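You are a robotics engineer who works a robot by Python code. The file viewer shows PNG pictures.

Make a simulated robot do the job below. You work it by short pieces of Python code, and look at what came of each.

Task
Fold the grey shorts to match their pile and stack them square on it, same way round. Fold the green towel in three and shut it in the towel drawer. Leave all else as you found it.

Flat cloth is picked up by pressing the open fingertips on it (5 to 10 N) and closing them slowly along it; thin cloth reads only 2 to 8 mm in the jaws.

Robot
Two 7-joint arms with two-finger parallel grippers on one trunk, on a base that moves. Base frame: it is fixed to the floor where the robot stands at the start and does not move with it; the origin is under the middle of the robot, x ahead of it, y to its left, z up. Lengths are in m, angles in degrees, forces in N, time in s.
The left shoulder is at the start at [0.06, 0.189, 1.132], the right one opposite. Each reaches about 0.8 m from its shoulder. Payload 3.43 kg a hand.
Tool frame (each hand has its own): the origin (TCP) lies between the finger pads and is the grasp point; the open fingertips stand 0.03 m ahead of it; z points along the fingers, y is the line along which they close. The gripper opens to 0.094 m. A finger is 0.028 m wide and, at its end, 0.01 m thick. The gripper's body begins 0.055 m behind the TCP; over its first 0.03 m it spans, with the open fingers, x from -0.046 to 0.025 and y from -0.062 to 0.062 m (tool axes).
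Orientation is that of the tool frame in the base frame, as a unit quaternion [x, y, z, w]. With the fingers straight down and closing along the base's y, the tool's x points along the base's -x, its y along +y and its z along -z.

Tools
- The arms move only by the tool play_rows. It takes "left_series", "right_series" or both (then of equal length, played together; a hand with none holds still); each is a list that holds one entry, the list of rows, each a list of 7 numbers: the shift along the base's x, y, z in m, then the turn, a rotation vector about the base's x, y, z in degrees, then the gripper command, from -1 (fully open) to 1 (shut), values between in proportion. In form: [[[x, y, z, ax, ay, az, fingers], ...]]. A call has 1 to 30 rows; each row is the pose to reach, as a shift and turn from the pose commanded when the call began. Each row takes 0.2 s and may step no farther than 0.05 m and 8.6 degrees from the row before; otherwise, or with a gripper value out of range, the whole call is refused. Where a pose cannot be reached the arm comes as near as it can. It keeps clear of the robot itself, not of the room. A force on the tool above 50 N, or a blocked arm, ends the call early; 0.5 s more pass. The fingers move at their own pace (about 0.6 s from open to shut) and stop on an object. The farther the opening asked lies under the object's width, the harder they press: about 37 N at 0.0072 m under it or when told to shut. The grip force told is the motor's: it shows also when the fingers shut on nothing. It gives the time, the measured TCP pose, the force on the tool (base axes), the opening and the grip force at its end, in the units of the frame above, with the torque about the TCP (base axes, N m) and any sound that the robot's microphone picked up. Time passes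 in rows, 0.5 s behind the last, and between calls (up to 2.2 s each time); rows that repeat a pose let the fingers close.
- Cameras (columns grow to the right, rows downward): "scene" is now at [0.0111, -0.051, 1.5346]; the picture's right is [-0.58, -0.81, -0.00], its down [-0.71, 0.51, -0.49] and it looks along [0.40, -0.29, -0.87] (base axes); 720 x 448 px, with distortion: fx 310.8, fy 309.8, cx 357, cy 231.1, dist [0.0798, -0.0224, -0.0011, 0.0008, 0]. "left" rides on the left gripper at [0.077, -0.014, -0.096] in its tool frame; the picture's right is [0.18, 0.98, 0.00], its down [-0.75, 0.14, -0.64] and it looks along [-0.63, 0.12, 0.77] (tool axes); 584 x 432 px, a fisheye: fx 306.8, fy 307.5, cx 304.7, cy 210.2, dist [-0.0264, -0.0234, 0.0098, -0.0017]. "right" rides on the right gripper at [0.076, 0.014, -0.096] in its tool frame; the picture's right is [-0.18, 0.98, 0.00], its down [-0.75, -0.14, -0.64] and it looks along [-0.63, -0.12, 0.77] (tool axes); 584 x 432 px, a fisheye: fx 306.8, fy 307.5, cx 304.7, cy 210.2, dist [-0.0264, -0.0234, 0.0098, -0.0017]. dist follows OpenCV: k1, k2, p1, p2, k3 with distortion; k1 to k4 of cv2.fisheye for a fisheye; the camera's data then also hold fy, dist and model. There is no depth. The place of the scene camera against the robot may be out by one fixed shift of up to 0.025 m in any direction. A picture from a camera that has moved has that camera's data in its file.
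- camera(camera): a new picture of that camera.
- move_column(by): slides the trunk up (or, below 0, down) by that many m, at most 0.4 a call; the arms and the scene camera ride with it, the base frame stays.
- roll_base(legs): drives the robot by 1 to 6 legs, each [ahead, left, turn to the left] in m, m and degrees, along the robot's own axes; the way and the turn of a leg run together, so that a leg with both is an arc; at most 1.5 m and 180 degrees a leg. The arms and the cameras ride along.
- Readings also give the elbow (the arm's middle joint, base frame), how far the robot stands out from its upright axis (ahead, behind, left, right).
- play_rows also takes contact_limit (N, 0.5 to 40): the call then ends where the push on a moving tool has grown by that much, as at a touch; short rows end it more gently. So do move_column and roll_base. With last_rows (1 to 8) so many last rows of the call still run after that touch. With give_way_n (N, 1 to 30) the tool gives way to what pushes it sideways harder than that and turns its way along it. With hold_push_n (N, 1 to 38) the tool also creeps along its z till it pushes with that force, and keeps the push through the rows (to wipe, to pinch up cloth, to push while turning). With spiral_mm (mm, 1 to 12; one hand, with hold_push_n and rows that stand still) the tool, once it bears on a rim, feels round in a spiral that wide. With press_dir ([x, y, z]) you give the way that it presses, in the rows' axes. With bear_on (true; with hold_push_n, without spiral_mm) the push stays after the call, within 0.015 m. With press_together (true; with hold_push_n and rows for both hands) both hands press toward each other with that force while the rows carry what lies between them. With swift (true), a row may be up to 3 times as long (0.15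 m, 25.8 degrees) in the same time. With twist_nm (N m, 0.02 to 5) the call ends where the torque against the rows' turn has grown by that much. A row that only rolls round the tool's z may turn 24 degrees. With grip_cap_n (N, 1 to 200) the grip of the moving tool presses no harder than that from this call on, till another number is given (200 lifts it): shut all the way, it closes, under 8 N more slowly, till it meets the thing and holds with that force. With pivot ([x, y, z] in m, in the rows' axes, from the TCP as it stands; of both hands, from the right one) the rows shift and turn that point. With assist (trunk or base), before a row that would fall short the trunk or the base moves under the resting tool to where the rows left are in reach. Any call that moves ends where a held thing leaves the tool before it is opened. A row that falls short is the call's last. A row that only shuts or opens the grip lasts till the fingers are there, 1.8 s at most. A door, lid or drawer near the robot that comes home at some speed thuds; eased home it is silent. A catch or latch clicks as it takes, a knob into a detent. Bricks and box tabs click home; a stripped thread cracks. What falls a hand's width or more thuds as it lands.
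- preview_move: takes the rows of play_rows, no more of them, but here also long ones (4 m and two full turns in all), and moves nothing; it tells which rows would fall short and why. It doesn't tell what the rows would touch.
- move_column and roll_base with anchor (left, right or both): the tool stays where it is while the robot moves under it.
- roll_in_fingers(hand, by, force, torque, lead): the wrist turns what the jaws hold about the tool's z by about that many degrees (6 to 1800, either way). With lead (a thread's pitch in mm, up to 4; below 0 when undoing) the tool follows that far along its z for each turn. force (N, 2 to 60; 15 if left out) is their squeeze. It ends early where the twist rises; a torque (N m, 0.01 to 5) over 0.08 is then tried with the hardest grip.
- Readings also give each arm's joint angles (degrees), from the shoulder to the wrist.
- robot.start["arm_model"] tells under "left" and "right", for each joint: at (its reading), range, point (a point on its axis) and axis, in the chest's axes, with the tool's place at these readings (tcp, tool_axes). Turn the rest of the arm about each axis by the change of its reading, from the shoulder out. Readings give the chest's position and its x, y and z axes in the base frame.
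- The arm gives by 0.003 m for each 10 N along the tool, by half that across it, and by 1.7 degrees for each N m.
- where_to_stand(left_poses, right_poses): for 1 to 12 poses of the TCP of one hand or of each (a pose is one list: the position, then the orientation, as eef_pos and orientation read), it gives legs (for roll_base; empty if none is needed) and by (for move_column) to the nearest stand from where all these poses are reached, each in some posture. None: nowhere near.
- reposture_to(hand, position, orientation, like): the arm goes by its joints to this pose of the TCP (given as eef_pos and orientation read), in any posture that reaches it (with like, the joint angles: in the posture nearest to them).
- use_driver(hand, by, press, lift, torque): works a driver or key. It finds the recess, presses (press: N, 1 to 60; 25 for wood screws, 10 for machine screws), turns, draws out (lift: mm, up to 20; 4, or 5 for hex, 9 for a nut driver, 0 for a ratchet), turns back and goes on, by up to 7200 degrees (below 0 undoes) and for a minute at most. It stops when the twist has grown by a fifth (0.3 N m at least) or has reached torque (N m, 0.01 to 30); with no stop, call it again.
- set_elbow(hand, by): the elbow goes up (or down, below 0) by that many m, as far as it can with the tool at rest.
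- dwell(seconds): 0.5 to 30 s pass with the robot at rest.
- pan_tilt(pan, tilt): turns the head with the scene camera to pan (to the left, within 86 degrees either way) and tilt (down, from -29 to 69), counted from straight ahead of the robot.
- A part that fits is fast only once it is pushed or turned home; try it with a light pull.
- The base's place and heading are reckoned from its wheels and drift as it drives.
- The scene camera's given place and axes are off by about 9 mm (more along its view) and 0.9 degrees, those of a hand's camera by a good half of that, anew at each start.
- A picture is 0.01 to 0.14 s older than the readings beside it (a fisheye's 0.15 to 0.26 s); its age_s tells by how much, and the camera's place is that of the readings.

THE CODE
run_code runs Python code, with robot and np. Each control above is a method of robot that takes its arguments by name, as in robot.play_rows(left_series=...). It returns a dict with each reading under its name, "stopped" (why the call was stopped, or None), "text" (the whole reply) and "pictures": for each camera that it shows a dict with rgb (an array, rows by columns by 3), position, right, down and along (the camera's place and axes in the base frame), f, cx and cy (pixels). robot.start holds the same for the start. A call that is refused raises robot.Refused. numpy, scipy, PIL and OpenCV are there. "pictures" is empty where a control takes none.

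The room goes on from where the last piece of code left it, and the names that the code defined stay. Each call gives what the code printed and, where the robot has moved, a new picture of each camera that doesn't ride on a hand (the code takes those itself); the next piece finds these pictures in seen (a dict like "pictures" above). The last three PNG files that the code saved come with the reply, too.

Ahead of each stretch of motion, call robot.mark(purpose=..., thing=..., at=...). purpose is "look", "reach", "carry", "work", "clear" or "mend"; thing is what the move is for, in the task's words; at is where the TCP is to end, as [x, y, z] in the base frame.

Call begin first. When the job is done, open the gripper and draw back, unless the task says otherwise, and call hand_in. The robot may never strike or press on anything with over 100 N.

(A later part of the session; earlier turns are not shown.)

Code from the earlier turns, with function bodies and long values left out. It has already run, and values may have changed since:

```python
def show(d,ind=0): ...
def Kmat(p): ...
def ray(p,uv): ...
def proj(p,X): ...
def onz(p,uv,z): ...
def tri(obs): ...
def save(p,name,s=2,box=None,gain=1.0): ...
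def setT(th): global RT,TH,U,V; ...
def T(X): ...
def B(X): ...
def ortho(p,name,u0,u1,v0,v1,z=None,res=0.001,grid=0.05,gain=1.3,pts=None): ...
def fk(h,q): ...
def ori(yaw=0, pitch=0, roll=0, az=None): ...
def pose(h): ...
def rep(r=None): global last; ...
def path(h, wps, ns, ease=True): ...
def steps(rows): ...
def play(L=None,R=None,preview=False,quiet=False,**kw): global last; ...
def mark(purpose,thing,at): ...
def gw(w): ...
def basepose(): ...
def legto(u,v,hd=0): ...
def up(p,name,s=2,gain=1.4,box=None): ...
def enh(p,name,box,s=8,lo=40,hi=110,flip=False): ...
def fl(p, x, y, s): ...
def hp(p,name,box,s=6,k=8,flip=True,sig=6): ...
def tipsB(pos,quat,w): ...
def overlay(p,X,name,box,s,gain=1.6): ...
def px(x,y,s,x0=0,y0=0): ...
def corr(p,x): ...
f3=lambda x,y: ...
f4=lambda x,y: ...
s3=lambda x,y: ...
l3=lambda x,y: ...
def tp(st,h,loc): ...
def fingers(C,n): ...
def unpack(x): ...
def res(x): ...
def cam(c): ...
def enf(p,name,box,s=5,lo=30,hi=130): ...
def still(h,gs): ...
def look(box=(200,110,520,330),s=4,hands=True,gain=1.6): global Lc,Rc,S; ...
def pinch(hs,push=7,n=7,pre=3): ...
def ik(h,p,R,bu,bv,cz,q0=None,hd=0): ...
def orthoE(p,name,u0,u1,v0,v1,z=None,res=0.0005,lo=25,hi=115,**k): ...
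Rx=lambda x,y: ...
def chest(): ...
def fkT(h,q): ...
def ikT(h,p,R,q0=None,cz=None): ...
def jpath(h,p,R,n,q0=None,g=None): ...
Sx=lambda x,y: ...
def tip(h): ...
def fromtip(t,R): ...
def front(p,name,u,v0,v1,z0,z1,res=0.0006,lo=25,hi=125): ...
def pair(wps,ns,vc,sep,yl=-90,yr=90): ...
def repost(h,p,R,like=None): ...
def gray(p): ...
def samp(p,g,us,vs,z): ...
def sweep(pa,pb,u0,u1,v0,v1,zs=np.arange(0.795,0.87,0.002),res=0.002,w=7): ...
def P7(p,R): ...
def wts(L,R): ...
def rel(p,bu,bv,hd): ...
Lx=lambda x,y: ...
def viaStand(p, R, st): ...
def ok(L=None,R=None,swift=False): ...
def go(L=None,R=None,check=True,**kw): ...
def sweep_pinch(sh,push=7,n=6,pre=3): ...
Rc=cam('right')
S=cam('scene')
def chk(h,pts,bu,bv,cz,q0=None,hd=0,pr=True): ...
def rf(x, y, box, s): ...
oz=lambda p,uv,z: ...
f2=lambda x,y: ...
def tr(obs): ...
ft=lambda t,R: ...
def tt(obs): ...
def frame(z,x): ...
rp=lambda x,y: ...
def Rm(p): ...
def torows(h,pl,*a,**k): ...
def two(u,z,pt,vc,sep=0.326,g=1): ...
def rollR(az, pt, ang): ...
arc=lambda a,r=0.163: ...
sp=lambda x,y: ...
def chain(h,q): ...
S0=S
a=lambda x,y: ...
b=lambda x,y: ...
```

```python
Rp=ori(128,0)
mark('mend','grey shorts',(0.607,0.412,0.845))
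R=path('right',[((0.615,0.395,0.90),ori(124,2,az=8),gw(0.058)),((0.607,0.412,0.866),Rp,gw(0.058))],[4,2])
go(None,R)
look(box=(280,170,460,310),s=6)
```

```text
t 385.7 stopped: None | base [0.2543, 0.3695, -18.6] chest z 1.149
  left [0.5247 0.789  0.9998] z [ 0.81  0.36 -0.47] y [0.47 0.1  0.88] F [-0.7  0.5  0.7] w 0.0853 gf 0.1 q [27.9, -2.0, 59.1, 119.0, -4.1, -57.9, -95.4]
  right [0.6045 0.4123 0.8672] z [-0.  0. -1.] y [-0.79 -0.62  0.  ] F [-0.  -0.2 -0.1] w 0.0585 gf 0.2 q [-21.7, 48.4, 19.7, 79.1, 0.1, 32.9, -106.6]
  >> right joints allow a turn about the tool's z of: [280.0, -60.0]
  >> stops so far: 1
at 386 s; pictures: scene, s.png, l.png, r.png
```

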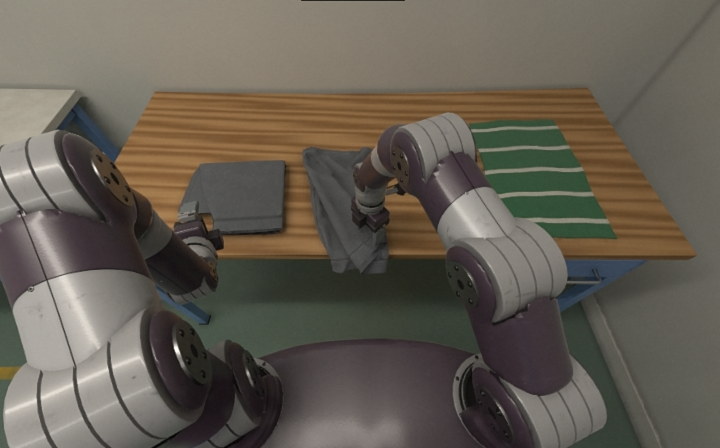

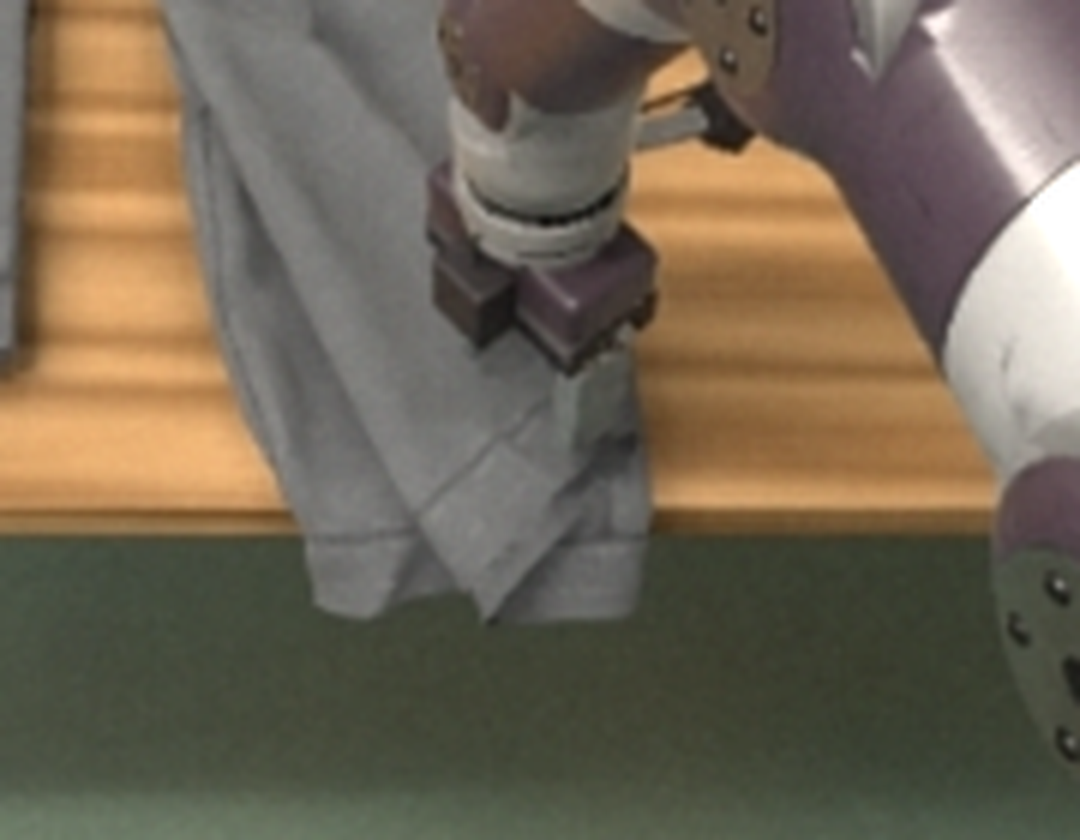

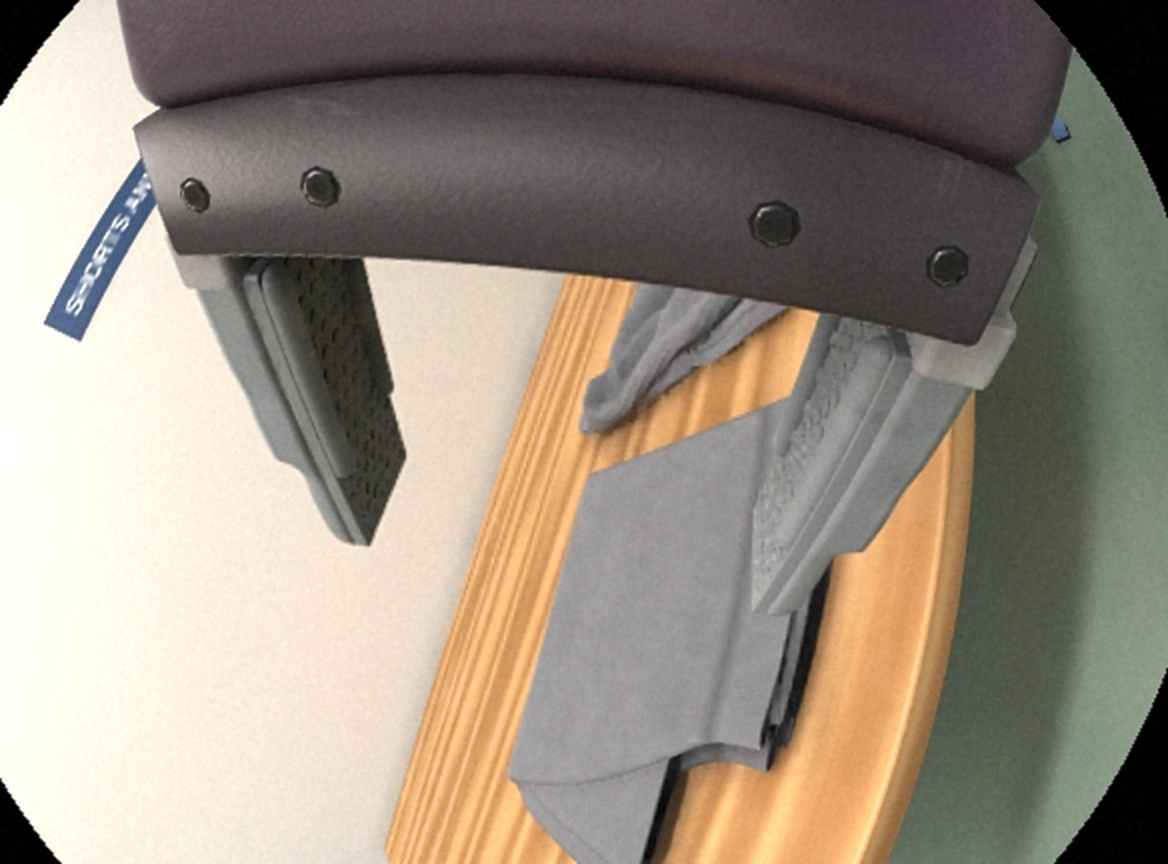

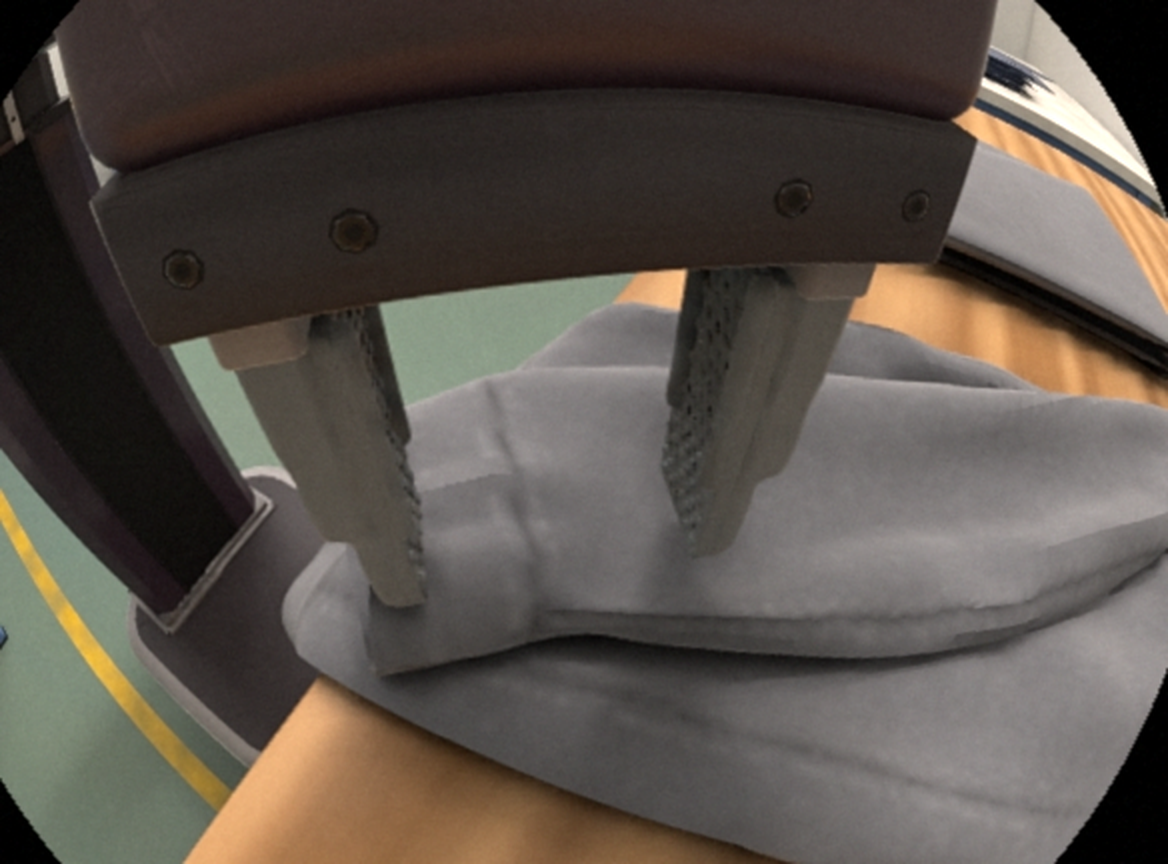

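```python
mark('mend','grey shorts',(0.612,0.414,0.84))
go(None,path('right',[((0.612,0.414,0.846),Rp,None)],[2]),quiet=True)
pinch(['right'],6,7,3)
mark('mend','grey shorts',(0.575,0.44,0.97))
R=path('right',[((0.605,0.416,0.90),ori(124,0),1),((0.575,0.44,0.97),ori(108,0),1)],[3,4])
go(None,R)
look(box=(260,130,460,310),s=5)
```

```text
t 395.2 stopped: None | base [0.2543, 0.3695, -18.6] chest z 1.149
  left [0.5247 0.7891 0.9998] z [ 0.81  0.36 -0.47] y [0.47 0.1  0.88] F [-0.6  0.3  0.8] w 0.0853 gf 0.0 q [27.8, -1.9, 59.0, 118.9, -4.1, -57.8, -95.5]
  right [0.6125 0.414  0.8396] z [-0. -0. -1.] y [-0.79 -0.62  0.  ] F [-1.6 -0.   5.9] w 0.0068 gf 8.1 q [-21.5, 53.8, 19.4, 74.7, -0.1, 32.2, -106.7]
  >> right joints allow a turn about the tool's z of: [270.0, -60.0]
  >> stops so far: 1
t 397.1 stopped: None | base [0.2543, 0.3695, -18.6] chest z 1.1489
  left [0.5247 0.7891 0.9998] z [ 0.81  0.36 -0.47] y [0.47 0.1  0.88] F [-0.3  0.5  0.6] w 0.0853 gf 0.0 q [27.8, -2.0, 59.0, 118.9, -4.1, -57.8, -95.5]
  right [0.5748 0.4406 0.9676] z [ 0.  0. -1.] y [-0.95 -0.31 -0.  ] F [ 0.3 -0.4 -1.1] w 0.0036 gf 37.2 q [-26.5, 33.6, 17.8, 87.3, 0.2, 41.2, -81.5]
  >> right joints allow a turn about the tool's z of: [250.0, -90.0]
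  >> stops so far: 1
at 397 s; pictures: scene, s.png, l.png, r.png
```

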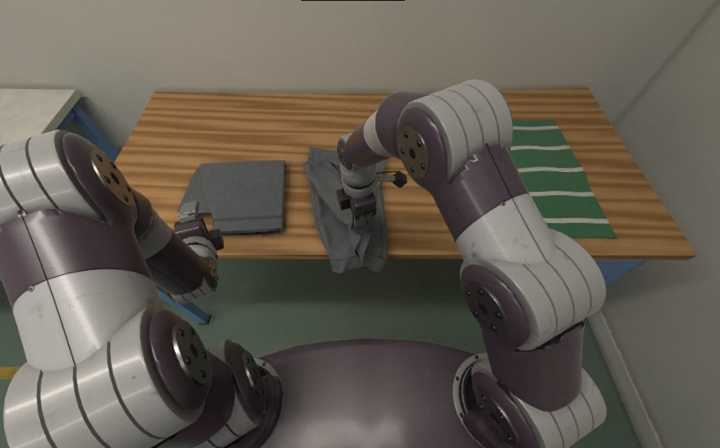

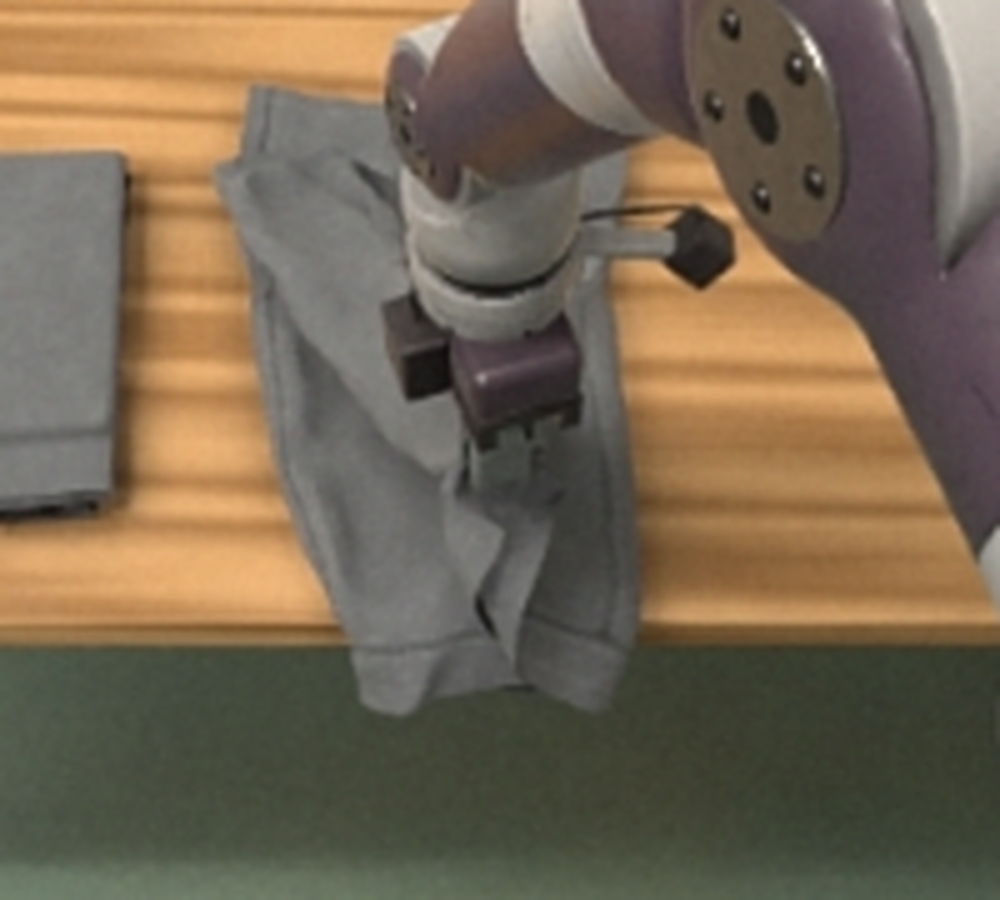

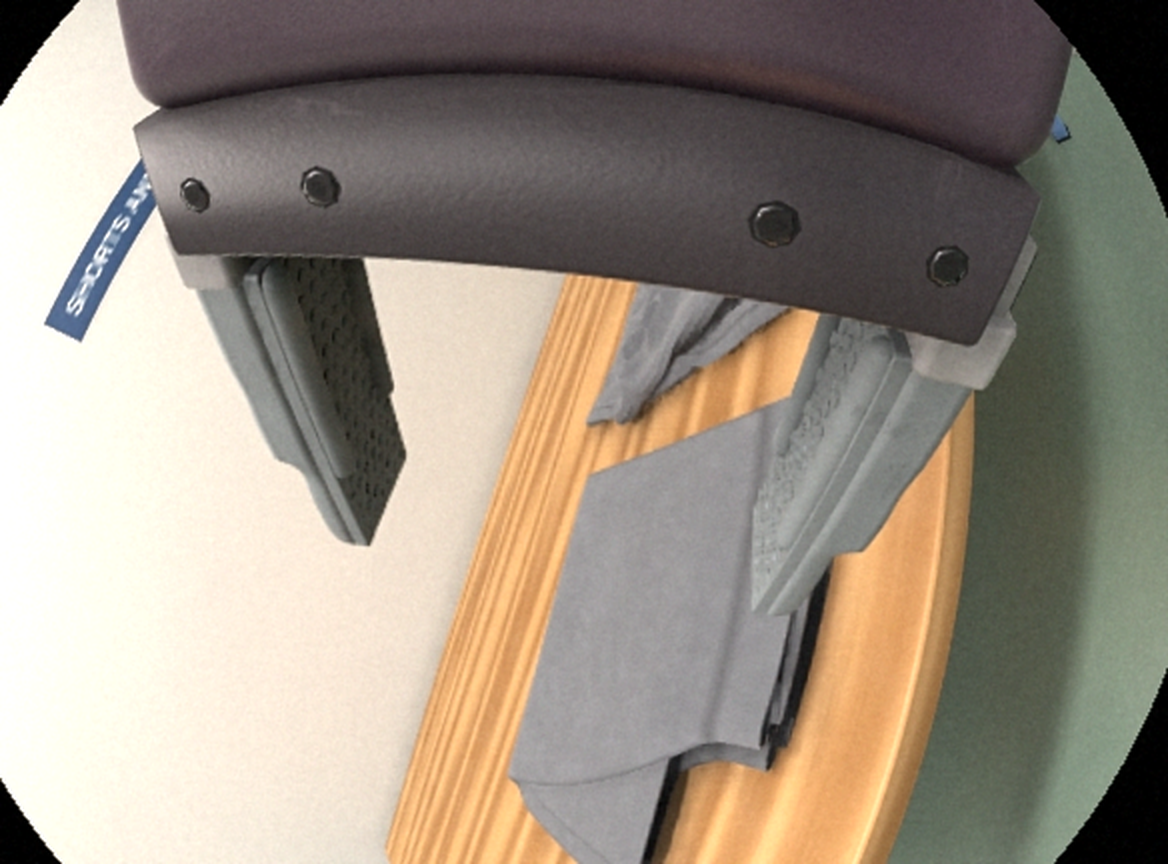

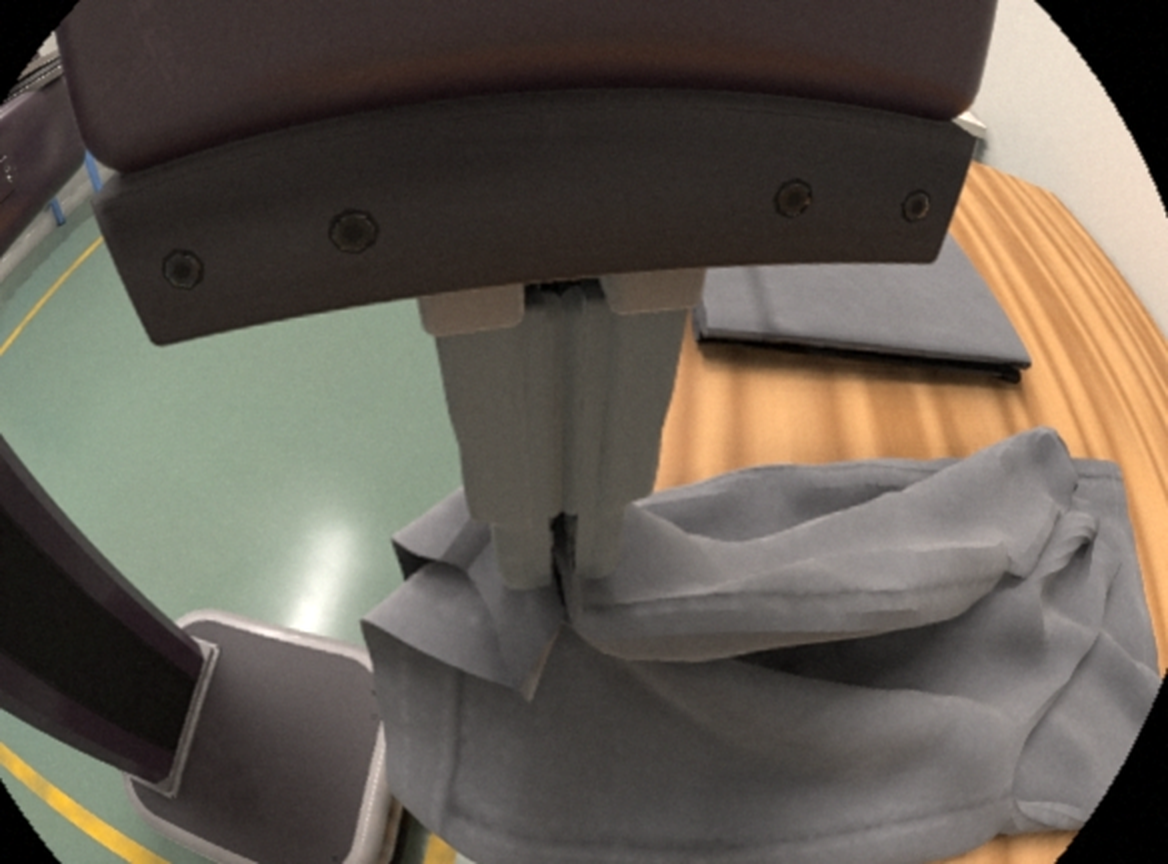

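```python
for Rr in (ori(90,25,az=-90),ori(90,30,az=-70),ori(90,35,az=-60)):
    chk('right',[(ft((0.555,0.495,0.865),Rr),Rr)],0.123,0.431,1.149)
Re=ori(90,30,az=-70)
R=path('right',[(ft((0.56,0.475,0.915),ori(98,14,az=-70)),ori(98,14,az=-70),1),(ft((0.553,0.497,0.862),Re),Re,1)],[3,4])
print(ok(None,R))
```

```text
right ([-43, 67, -12, 87, -22, 52, -32], 16.7893)
    right ([-47, 68, -12, 90, -33, 52, -19], 8.3821)
    right ([-50, 68, -12, 92, -42, 52, -8], 5.8948)
NOT OK [(np.float64(0.0184), np.float64(5.71))] right hand would fall short: row 7 (row 7: joint 6 at its end (1 is at the shoulder); short by 0.005 m and 1.0 degrees; another posture of the arm reaches the last pose; with assist the robot looks for a place from which the rows are in reach)
False
at 397 s; pictures: scene
```

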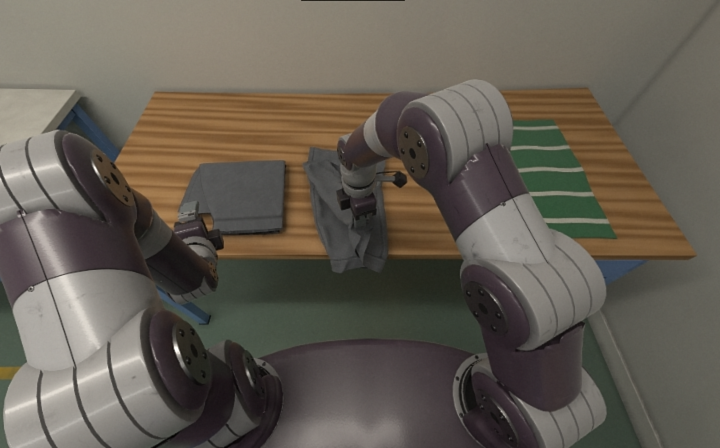

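```python
Re=ori(90,20,az=-65)
mark('mend','grey shorts',ft((0.553,0.497,0.862),Re))
R=path('right',[(ft((0.56,0.475,0.915),ori(98,10,az=-65)),ori(98,10,az=-65),1),(ft((0.553,0.497,0.862),Re),Re,1)],[3,4])
go(None,R)
look(box=(260,130,460,310),s=5)
```

```text
t 399.4 stopped: None | base [0.2543, 0.3695, -18.6] chest z 1.149
  left [0.5248 0.7889 0.9998] z [ 0.81  0.36 -0.47] y [0.47 0.1  0.88] F [-0.6  0.4  0.4] w 0.0853 gf 0.0 q [27.7, -2.0, 59.0, 119.0, -4.0, -57.8, -95.5]
  right [0.5486 0.5055 0.8903] z [ 0.14 -0.31 -0.94] y [-0.99 -0.02 -0.14] F [ 0.1 -0.4 -0.2] w 0.0036 gf 37.0 q [-43.9, 48.5, 19.9, 75.2, -26.6, 46.4, -25.9]
  >> right joints allow a turn about the tool's z of: [200.0, -140.0]
  >> stops so far: 1
at 399 s; pictures: scene, s.png, l.png, r.png
```

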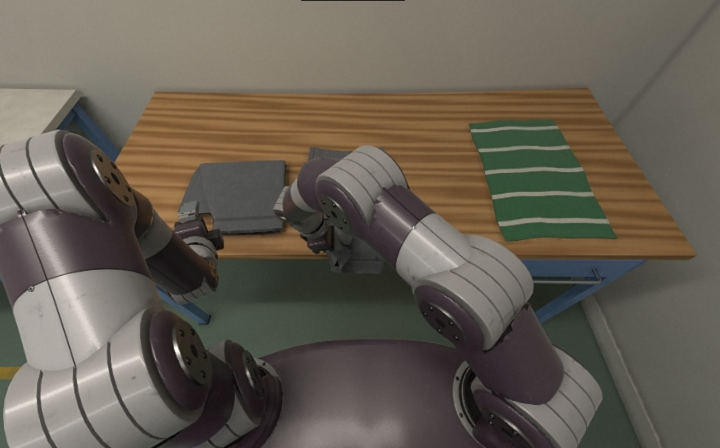

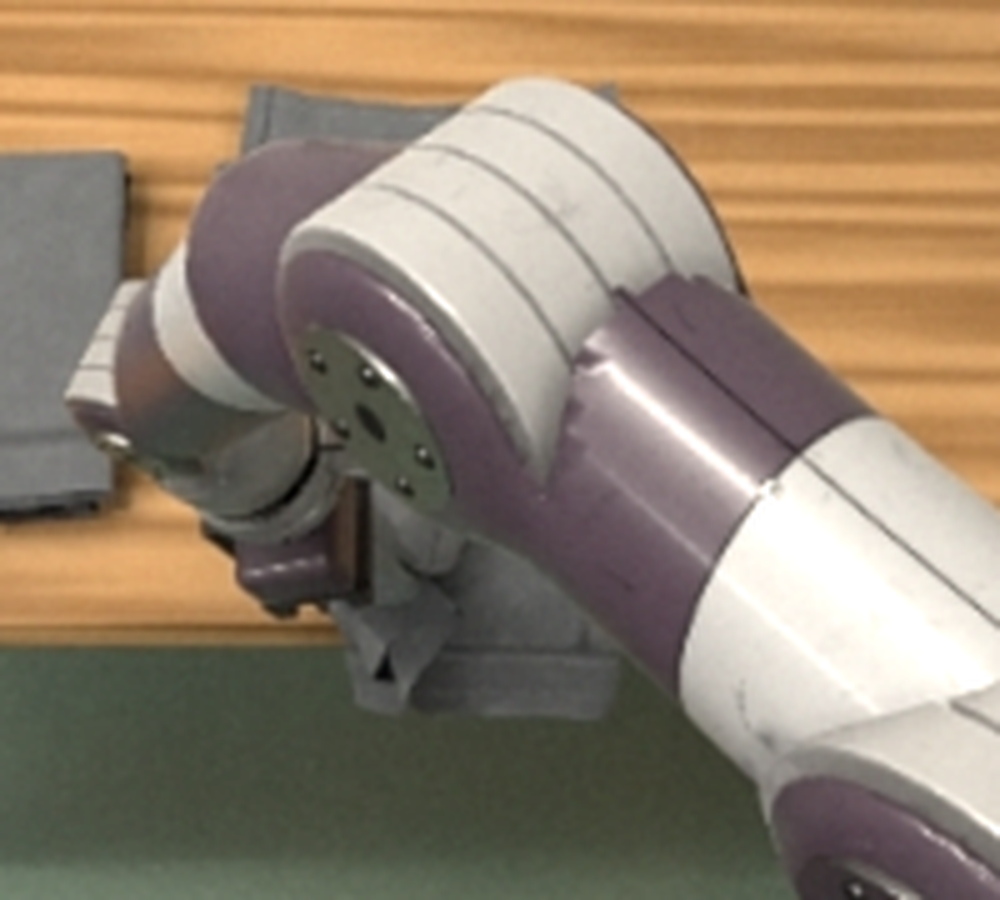

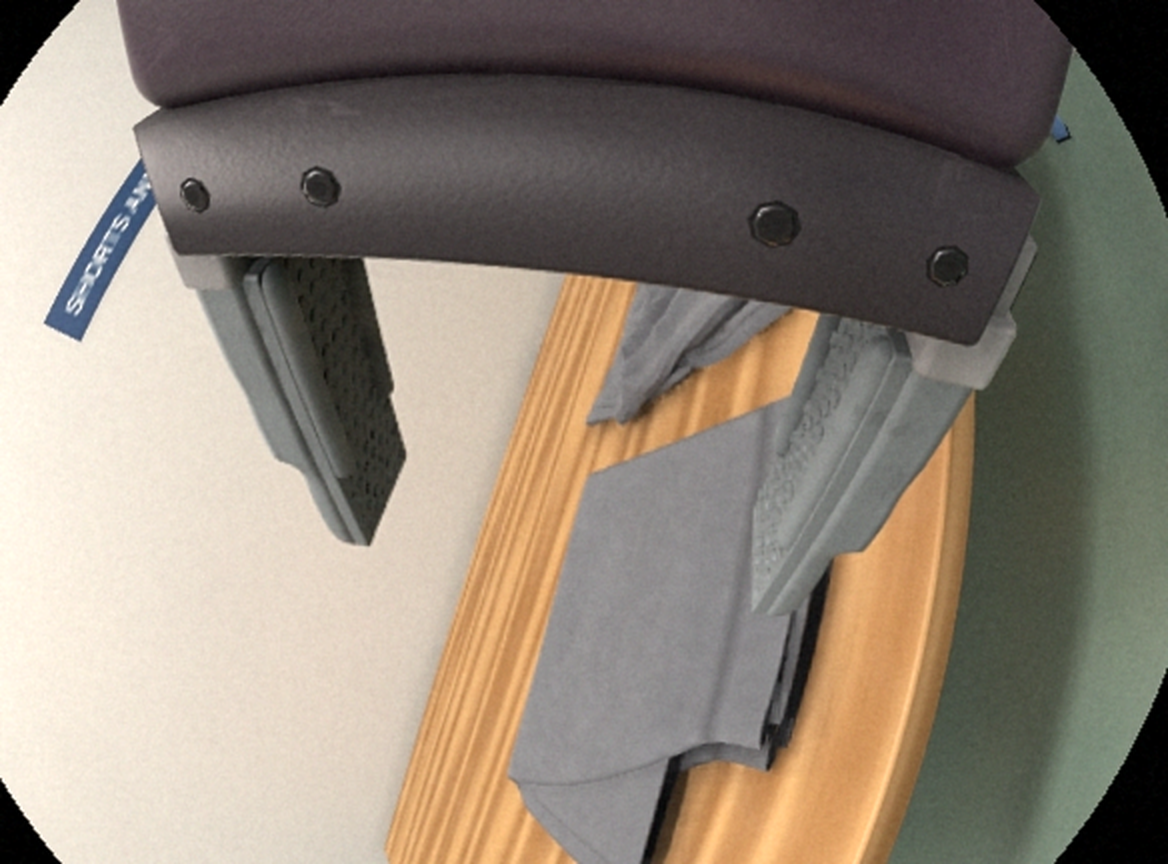

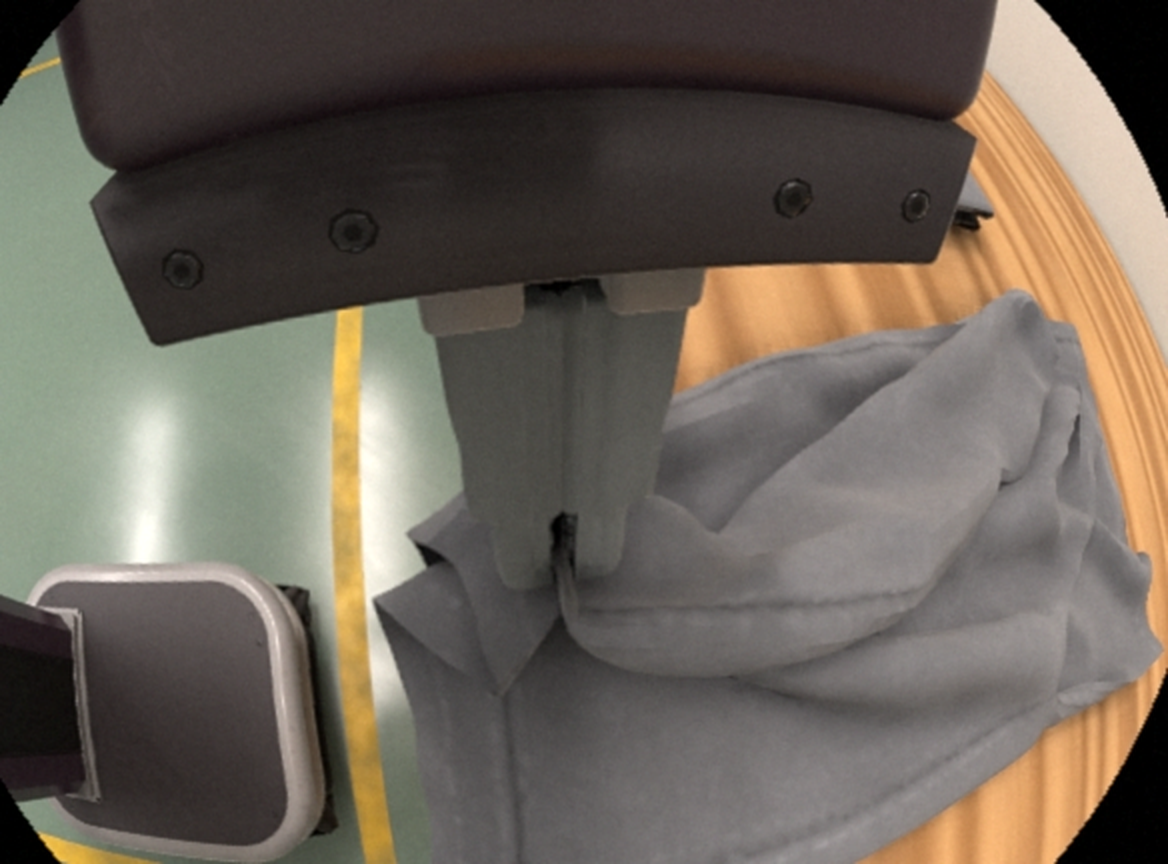

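```python
orthoE(Rc,'o.png',0.47,1.02,0.28,0.68,z=0.815,res=0.0005,lo=60,hi=190)
enh(S,'e.png',(315,225,400,285),12,50,140)
```

```text
at 399 s; pictures: o.png, e.png
```

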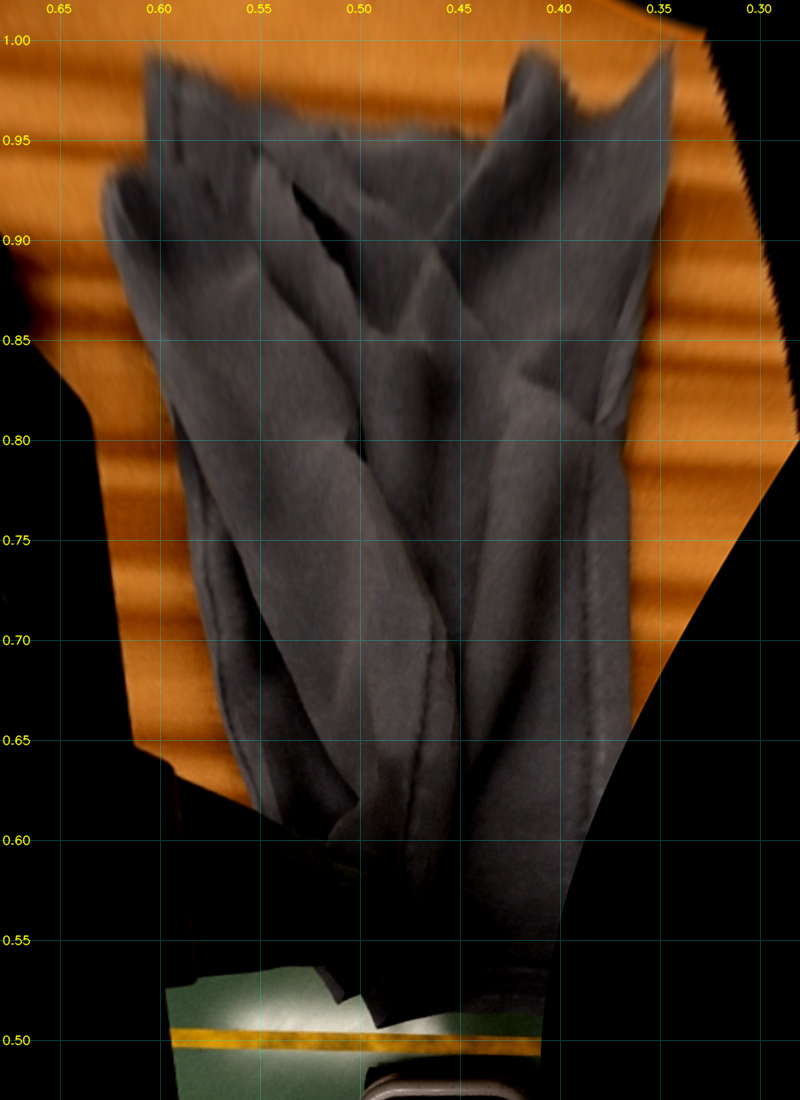

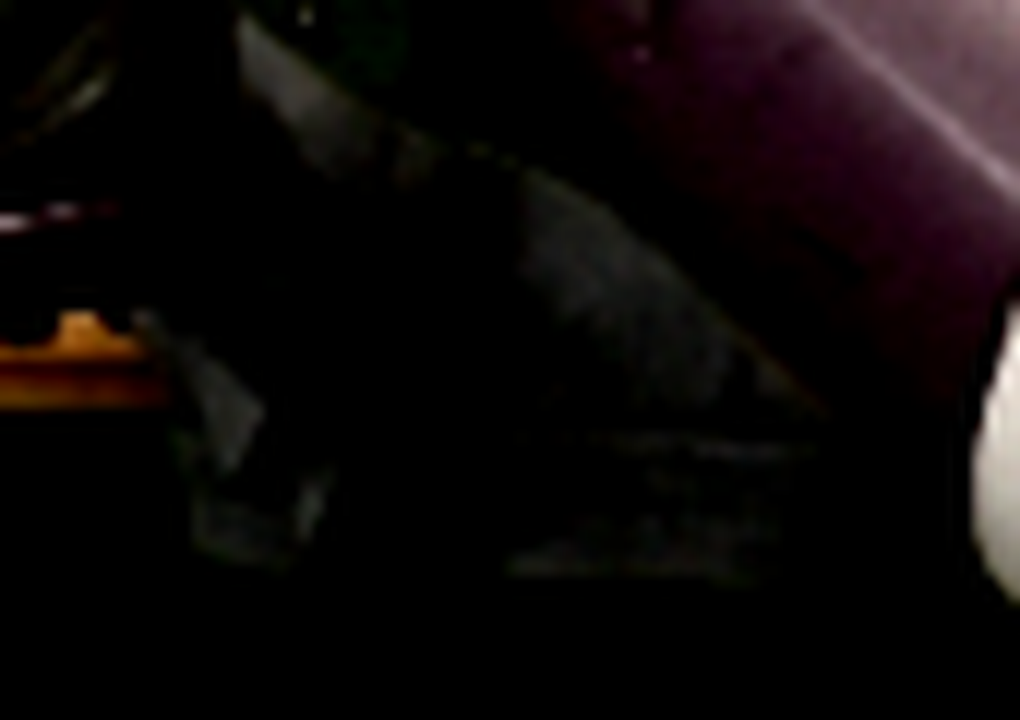

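```python
Re=ori(92,20,az=-62)
mark('mend','grey shorts',ft((0.542,0.545,0.845),Re))
R=path('right',[(ft((0.542,0.545,0.845),Re),Re,1)],[3])
go(None,R,quiet=True)
look(box=(260,130,460,310),s=5)
```

```text
at 401 s; pictures: scene, s.png, l.png, r.png
```

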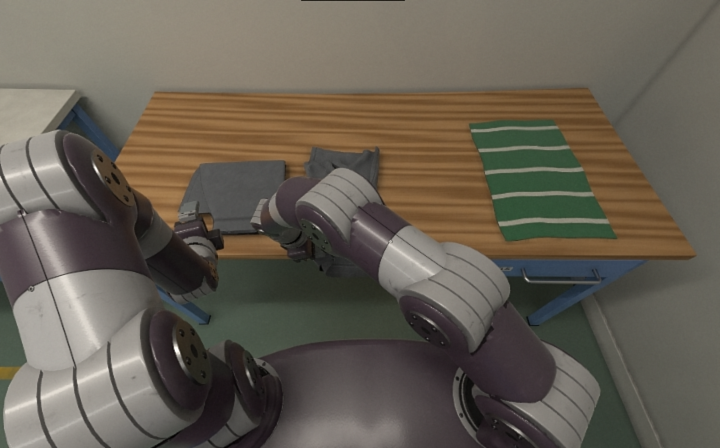

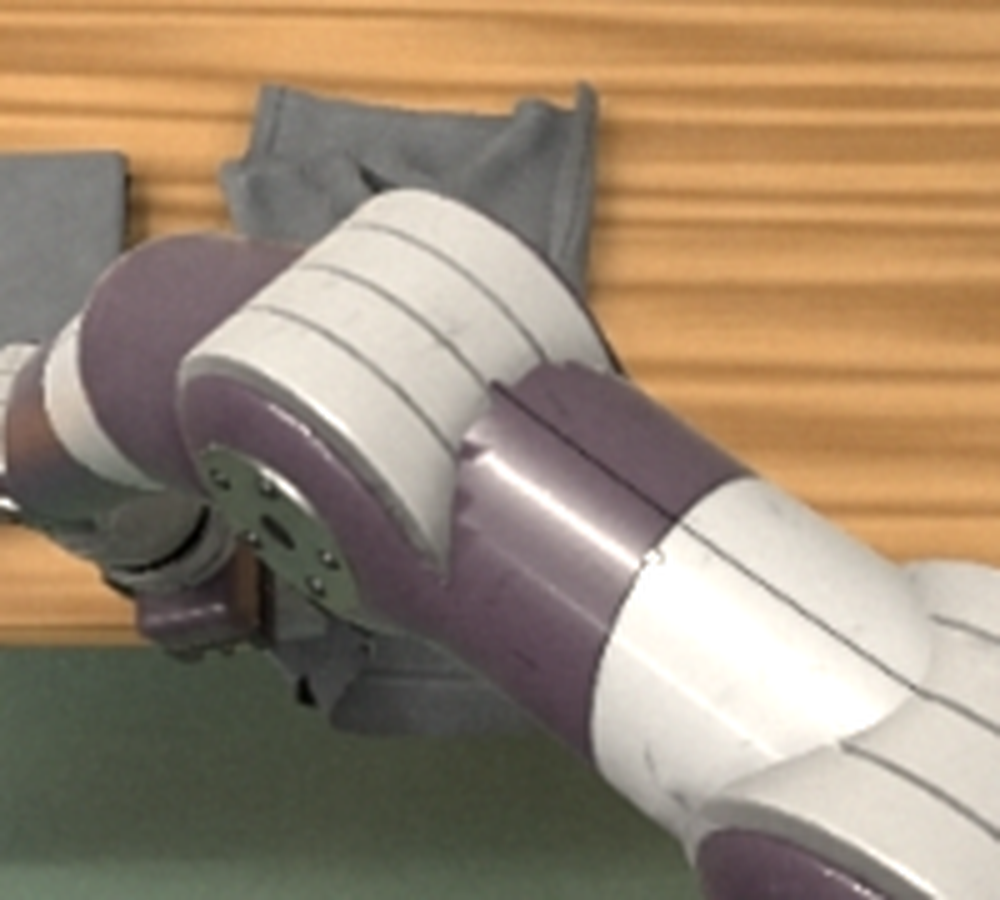

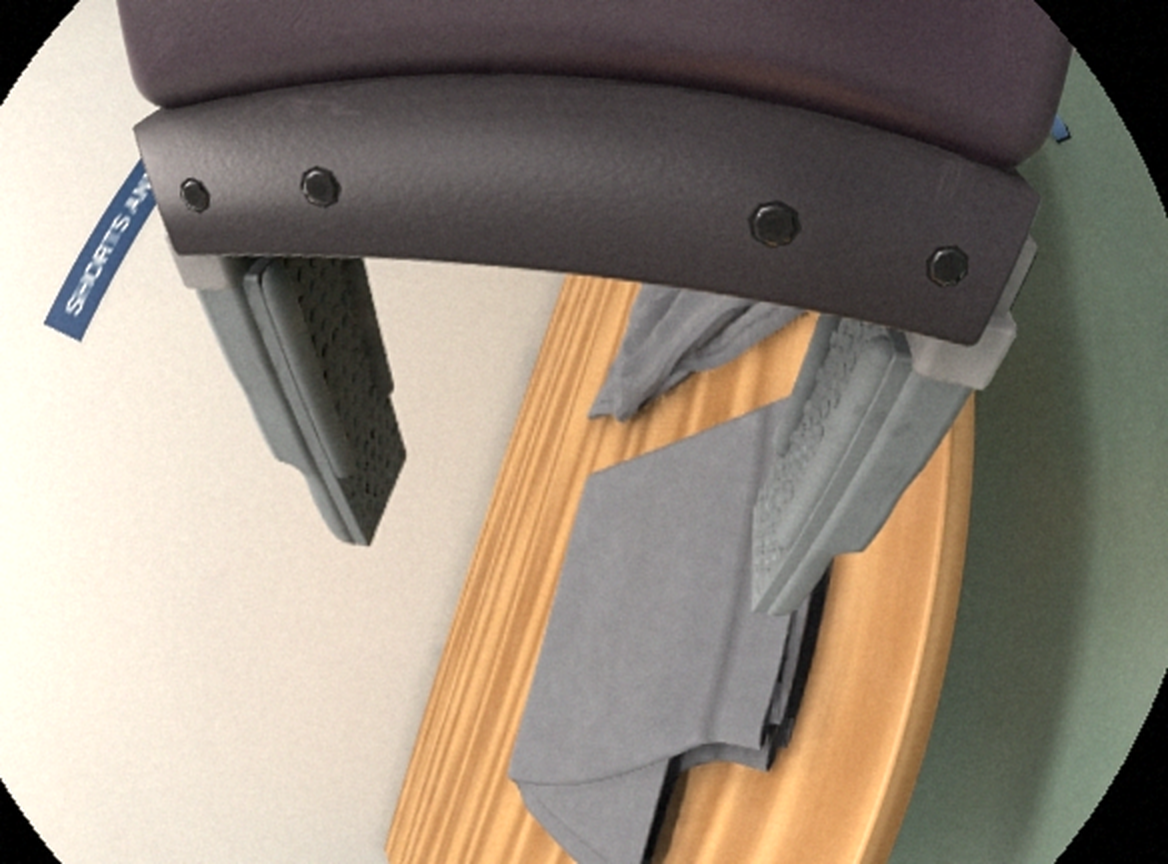

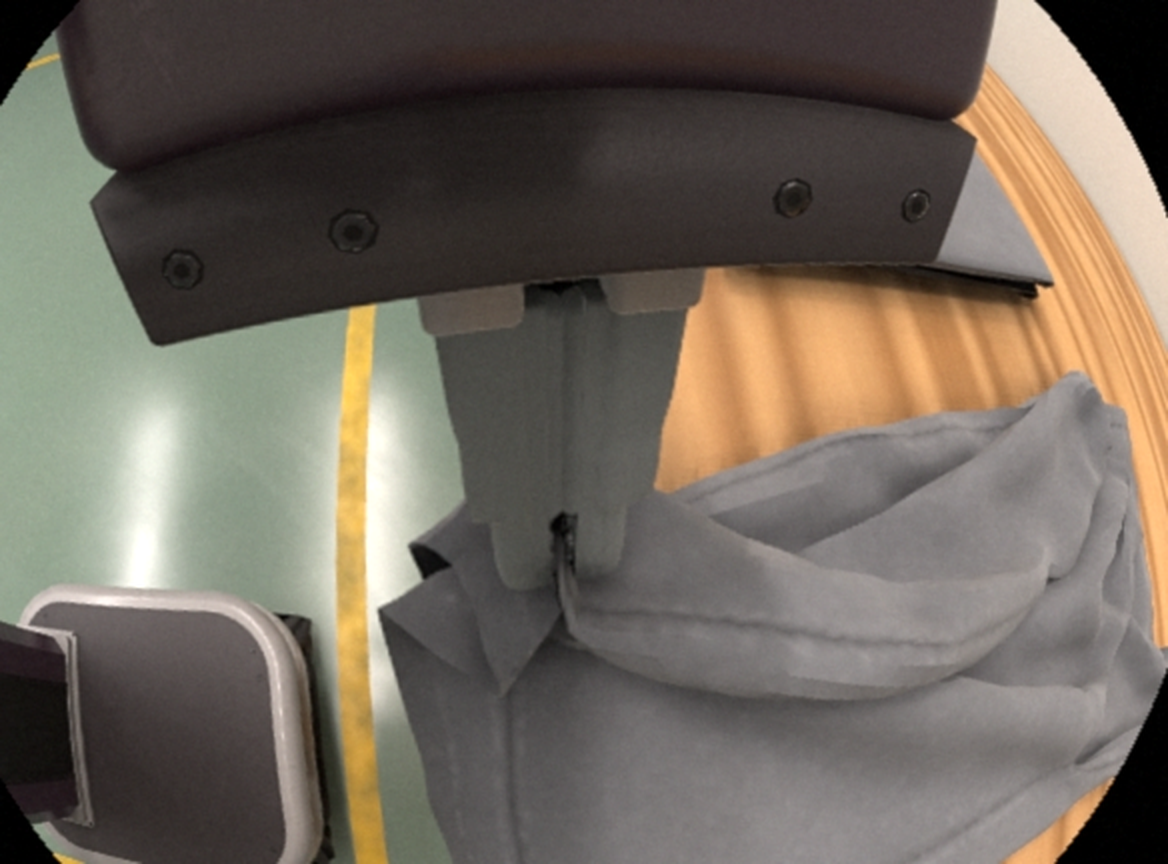

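```python
mark('clear','grey shorts',(0.60,0.29,0.95))
p,Rr=pose('right')
R=path('right',[(p,Rr,gw(0.04)),(p+[-0.005,0.01,0.07],ori(90,15,az=-55),gw(0.04)),((0.60,0.28,0.96),ori(35,4,az=0),gw(0.04))],[3,3,9])
go(None,R)
look(box=(260,130,460,310),s=5)
```

```text
NOT OK [(np.float64(0.0571), np.float64(6.32))] every row is in reach
Traceback (most recent call last):
  File "code171", line 4, in <module>
    go(None,R)
    ~~^^^^^^^^
  File "code75", line 11, in go
    if check and not ok(L,R,kw.get('swift',False)): raise RuntimeError('preview failed')
                                                    ^^^^^^^^^^^^^^^^^^^^^^^^^^^^^^^^^^^^
RuntimeError: preview failed
at 401 s; pictures: scene
```

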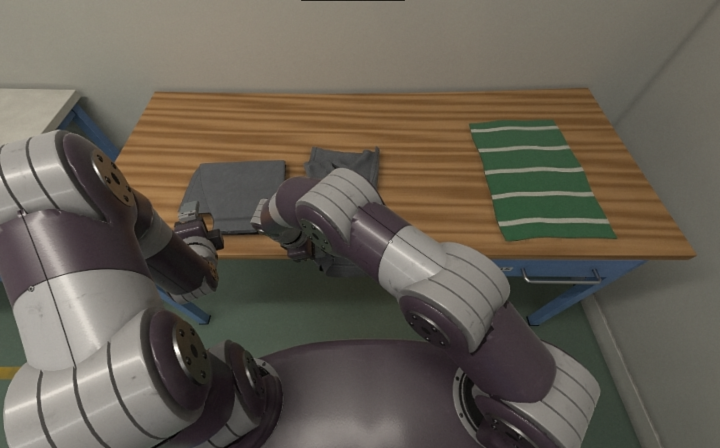

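```python
R=path('right',[(p,Rr,gw(0.04)),(p+[-0.005,0.01,0.07],ori(90,15,az=-55),gw(0.04)),((0.60,0.29,0.96),ori(50,4,az=0),gw(0.04))],[3,3,11])
go(None,R)
look(box=(260,130,460,310),s=5)
```

```text
t 410.4 stopped: None | base [0.2543, 0.3695, -18.6] chest z 1.1489
  left [0.5252 0.7884 1.    ] z [ 0.81  0.36 -0.47] y [0.47 0.1  0.88] F [-0.3  0.5  0.5] w 0.0853 gf 0.0 q [27.8, -2.0, 59.0, 118.9, -4.1, -57.8, -95.4]
  right [0.6    0.2893 0.9595] z [ 0.07  0.   -1.  ] y [-0.76  0.64 -0.05] F [-0.2 -0.3 -0.3] w 0.0396 gf 0.0 q [-6.4, 27.3, 23.9, 92.6, -0.7, 32.1, -43.0]
  >> right joints allow a turn about the tool's z of: [210.0, -120.0]
  >> stops so far: 1
at 410 s; pictures: scene, s.png, l.png, r.png
```

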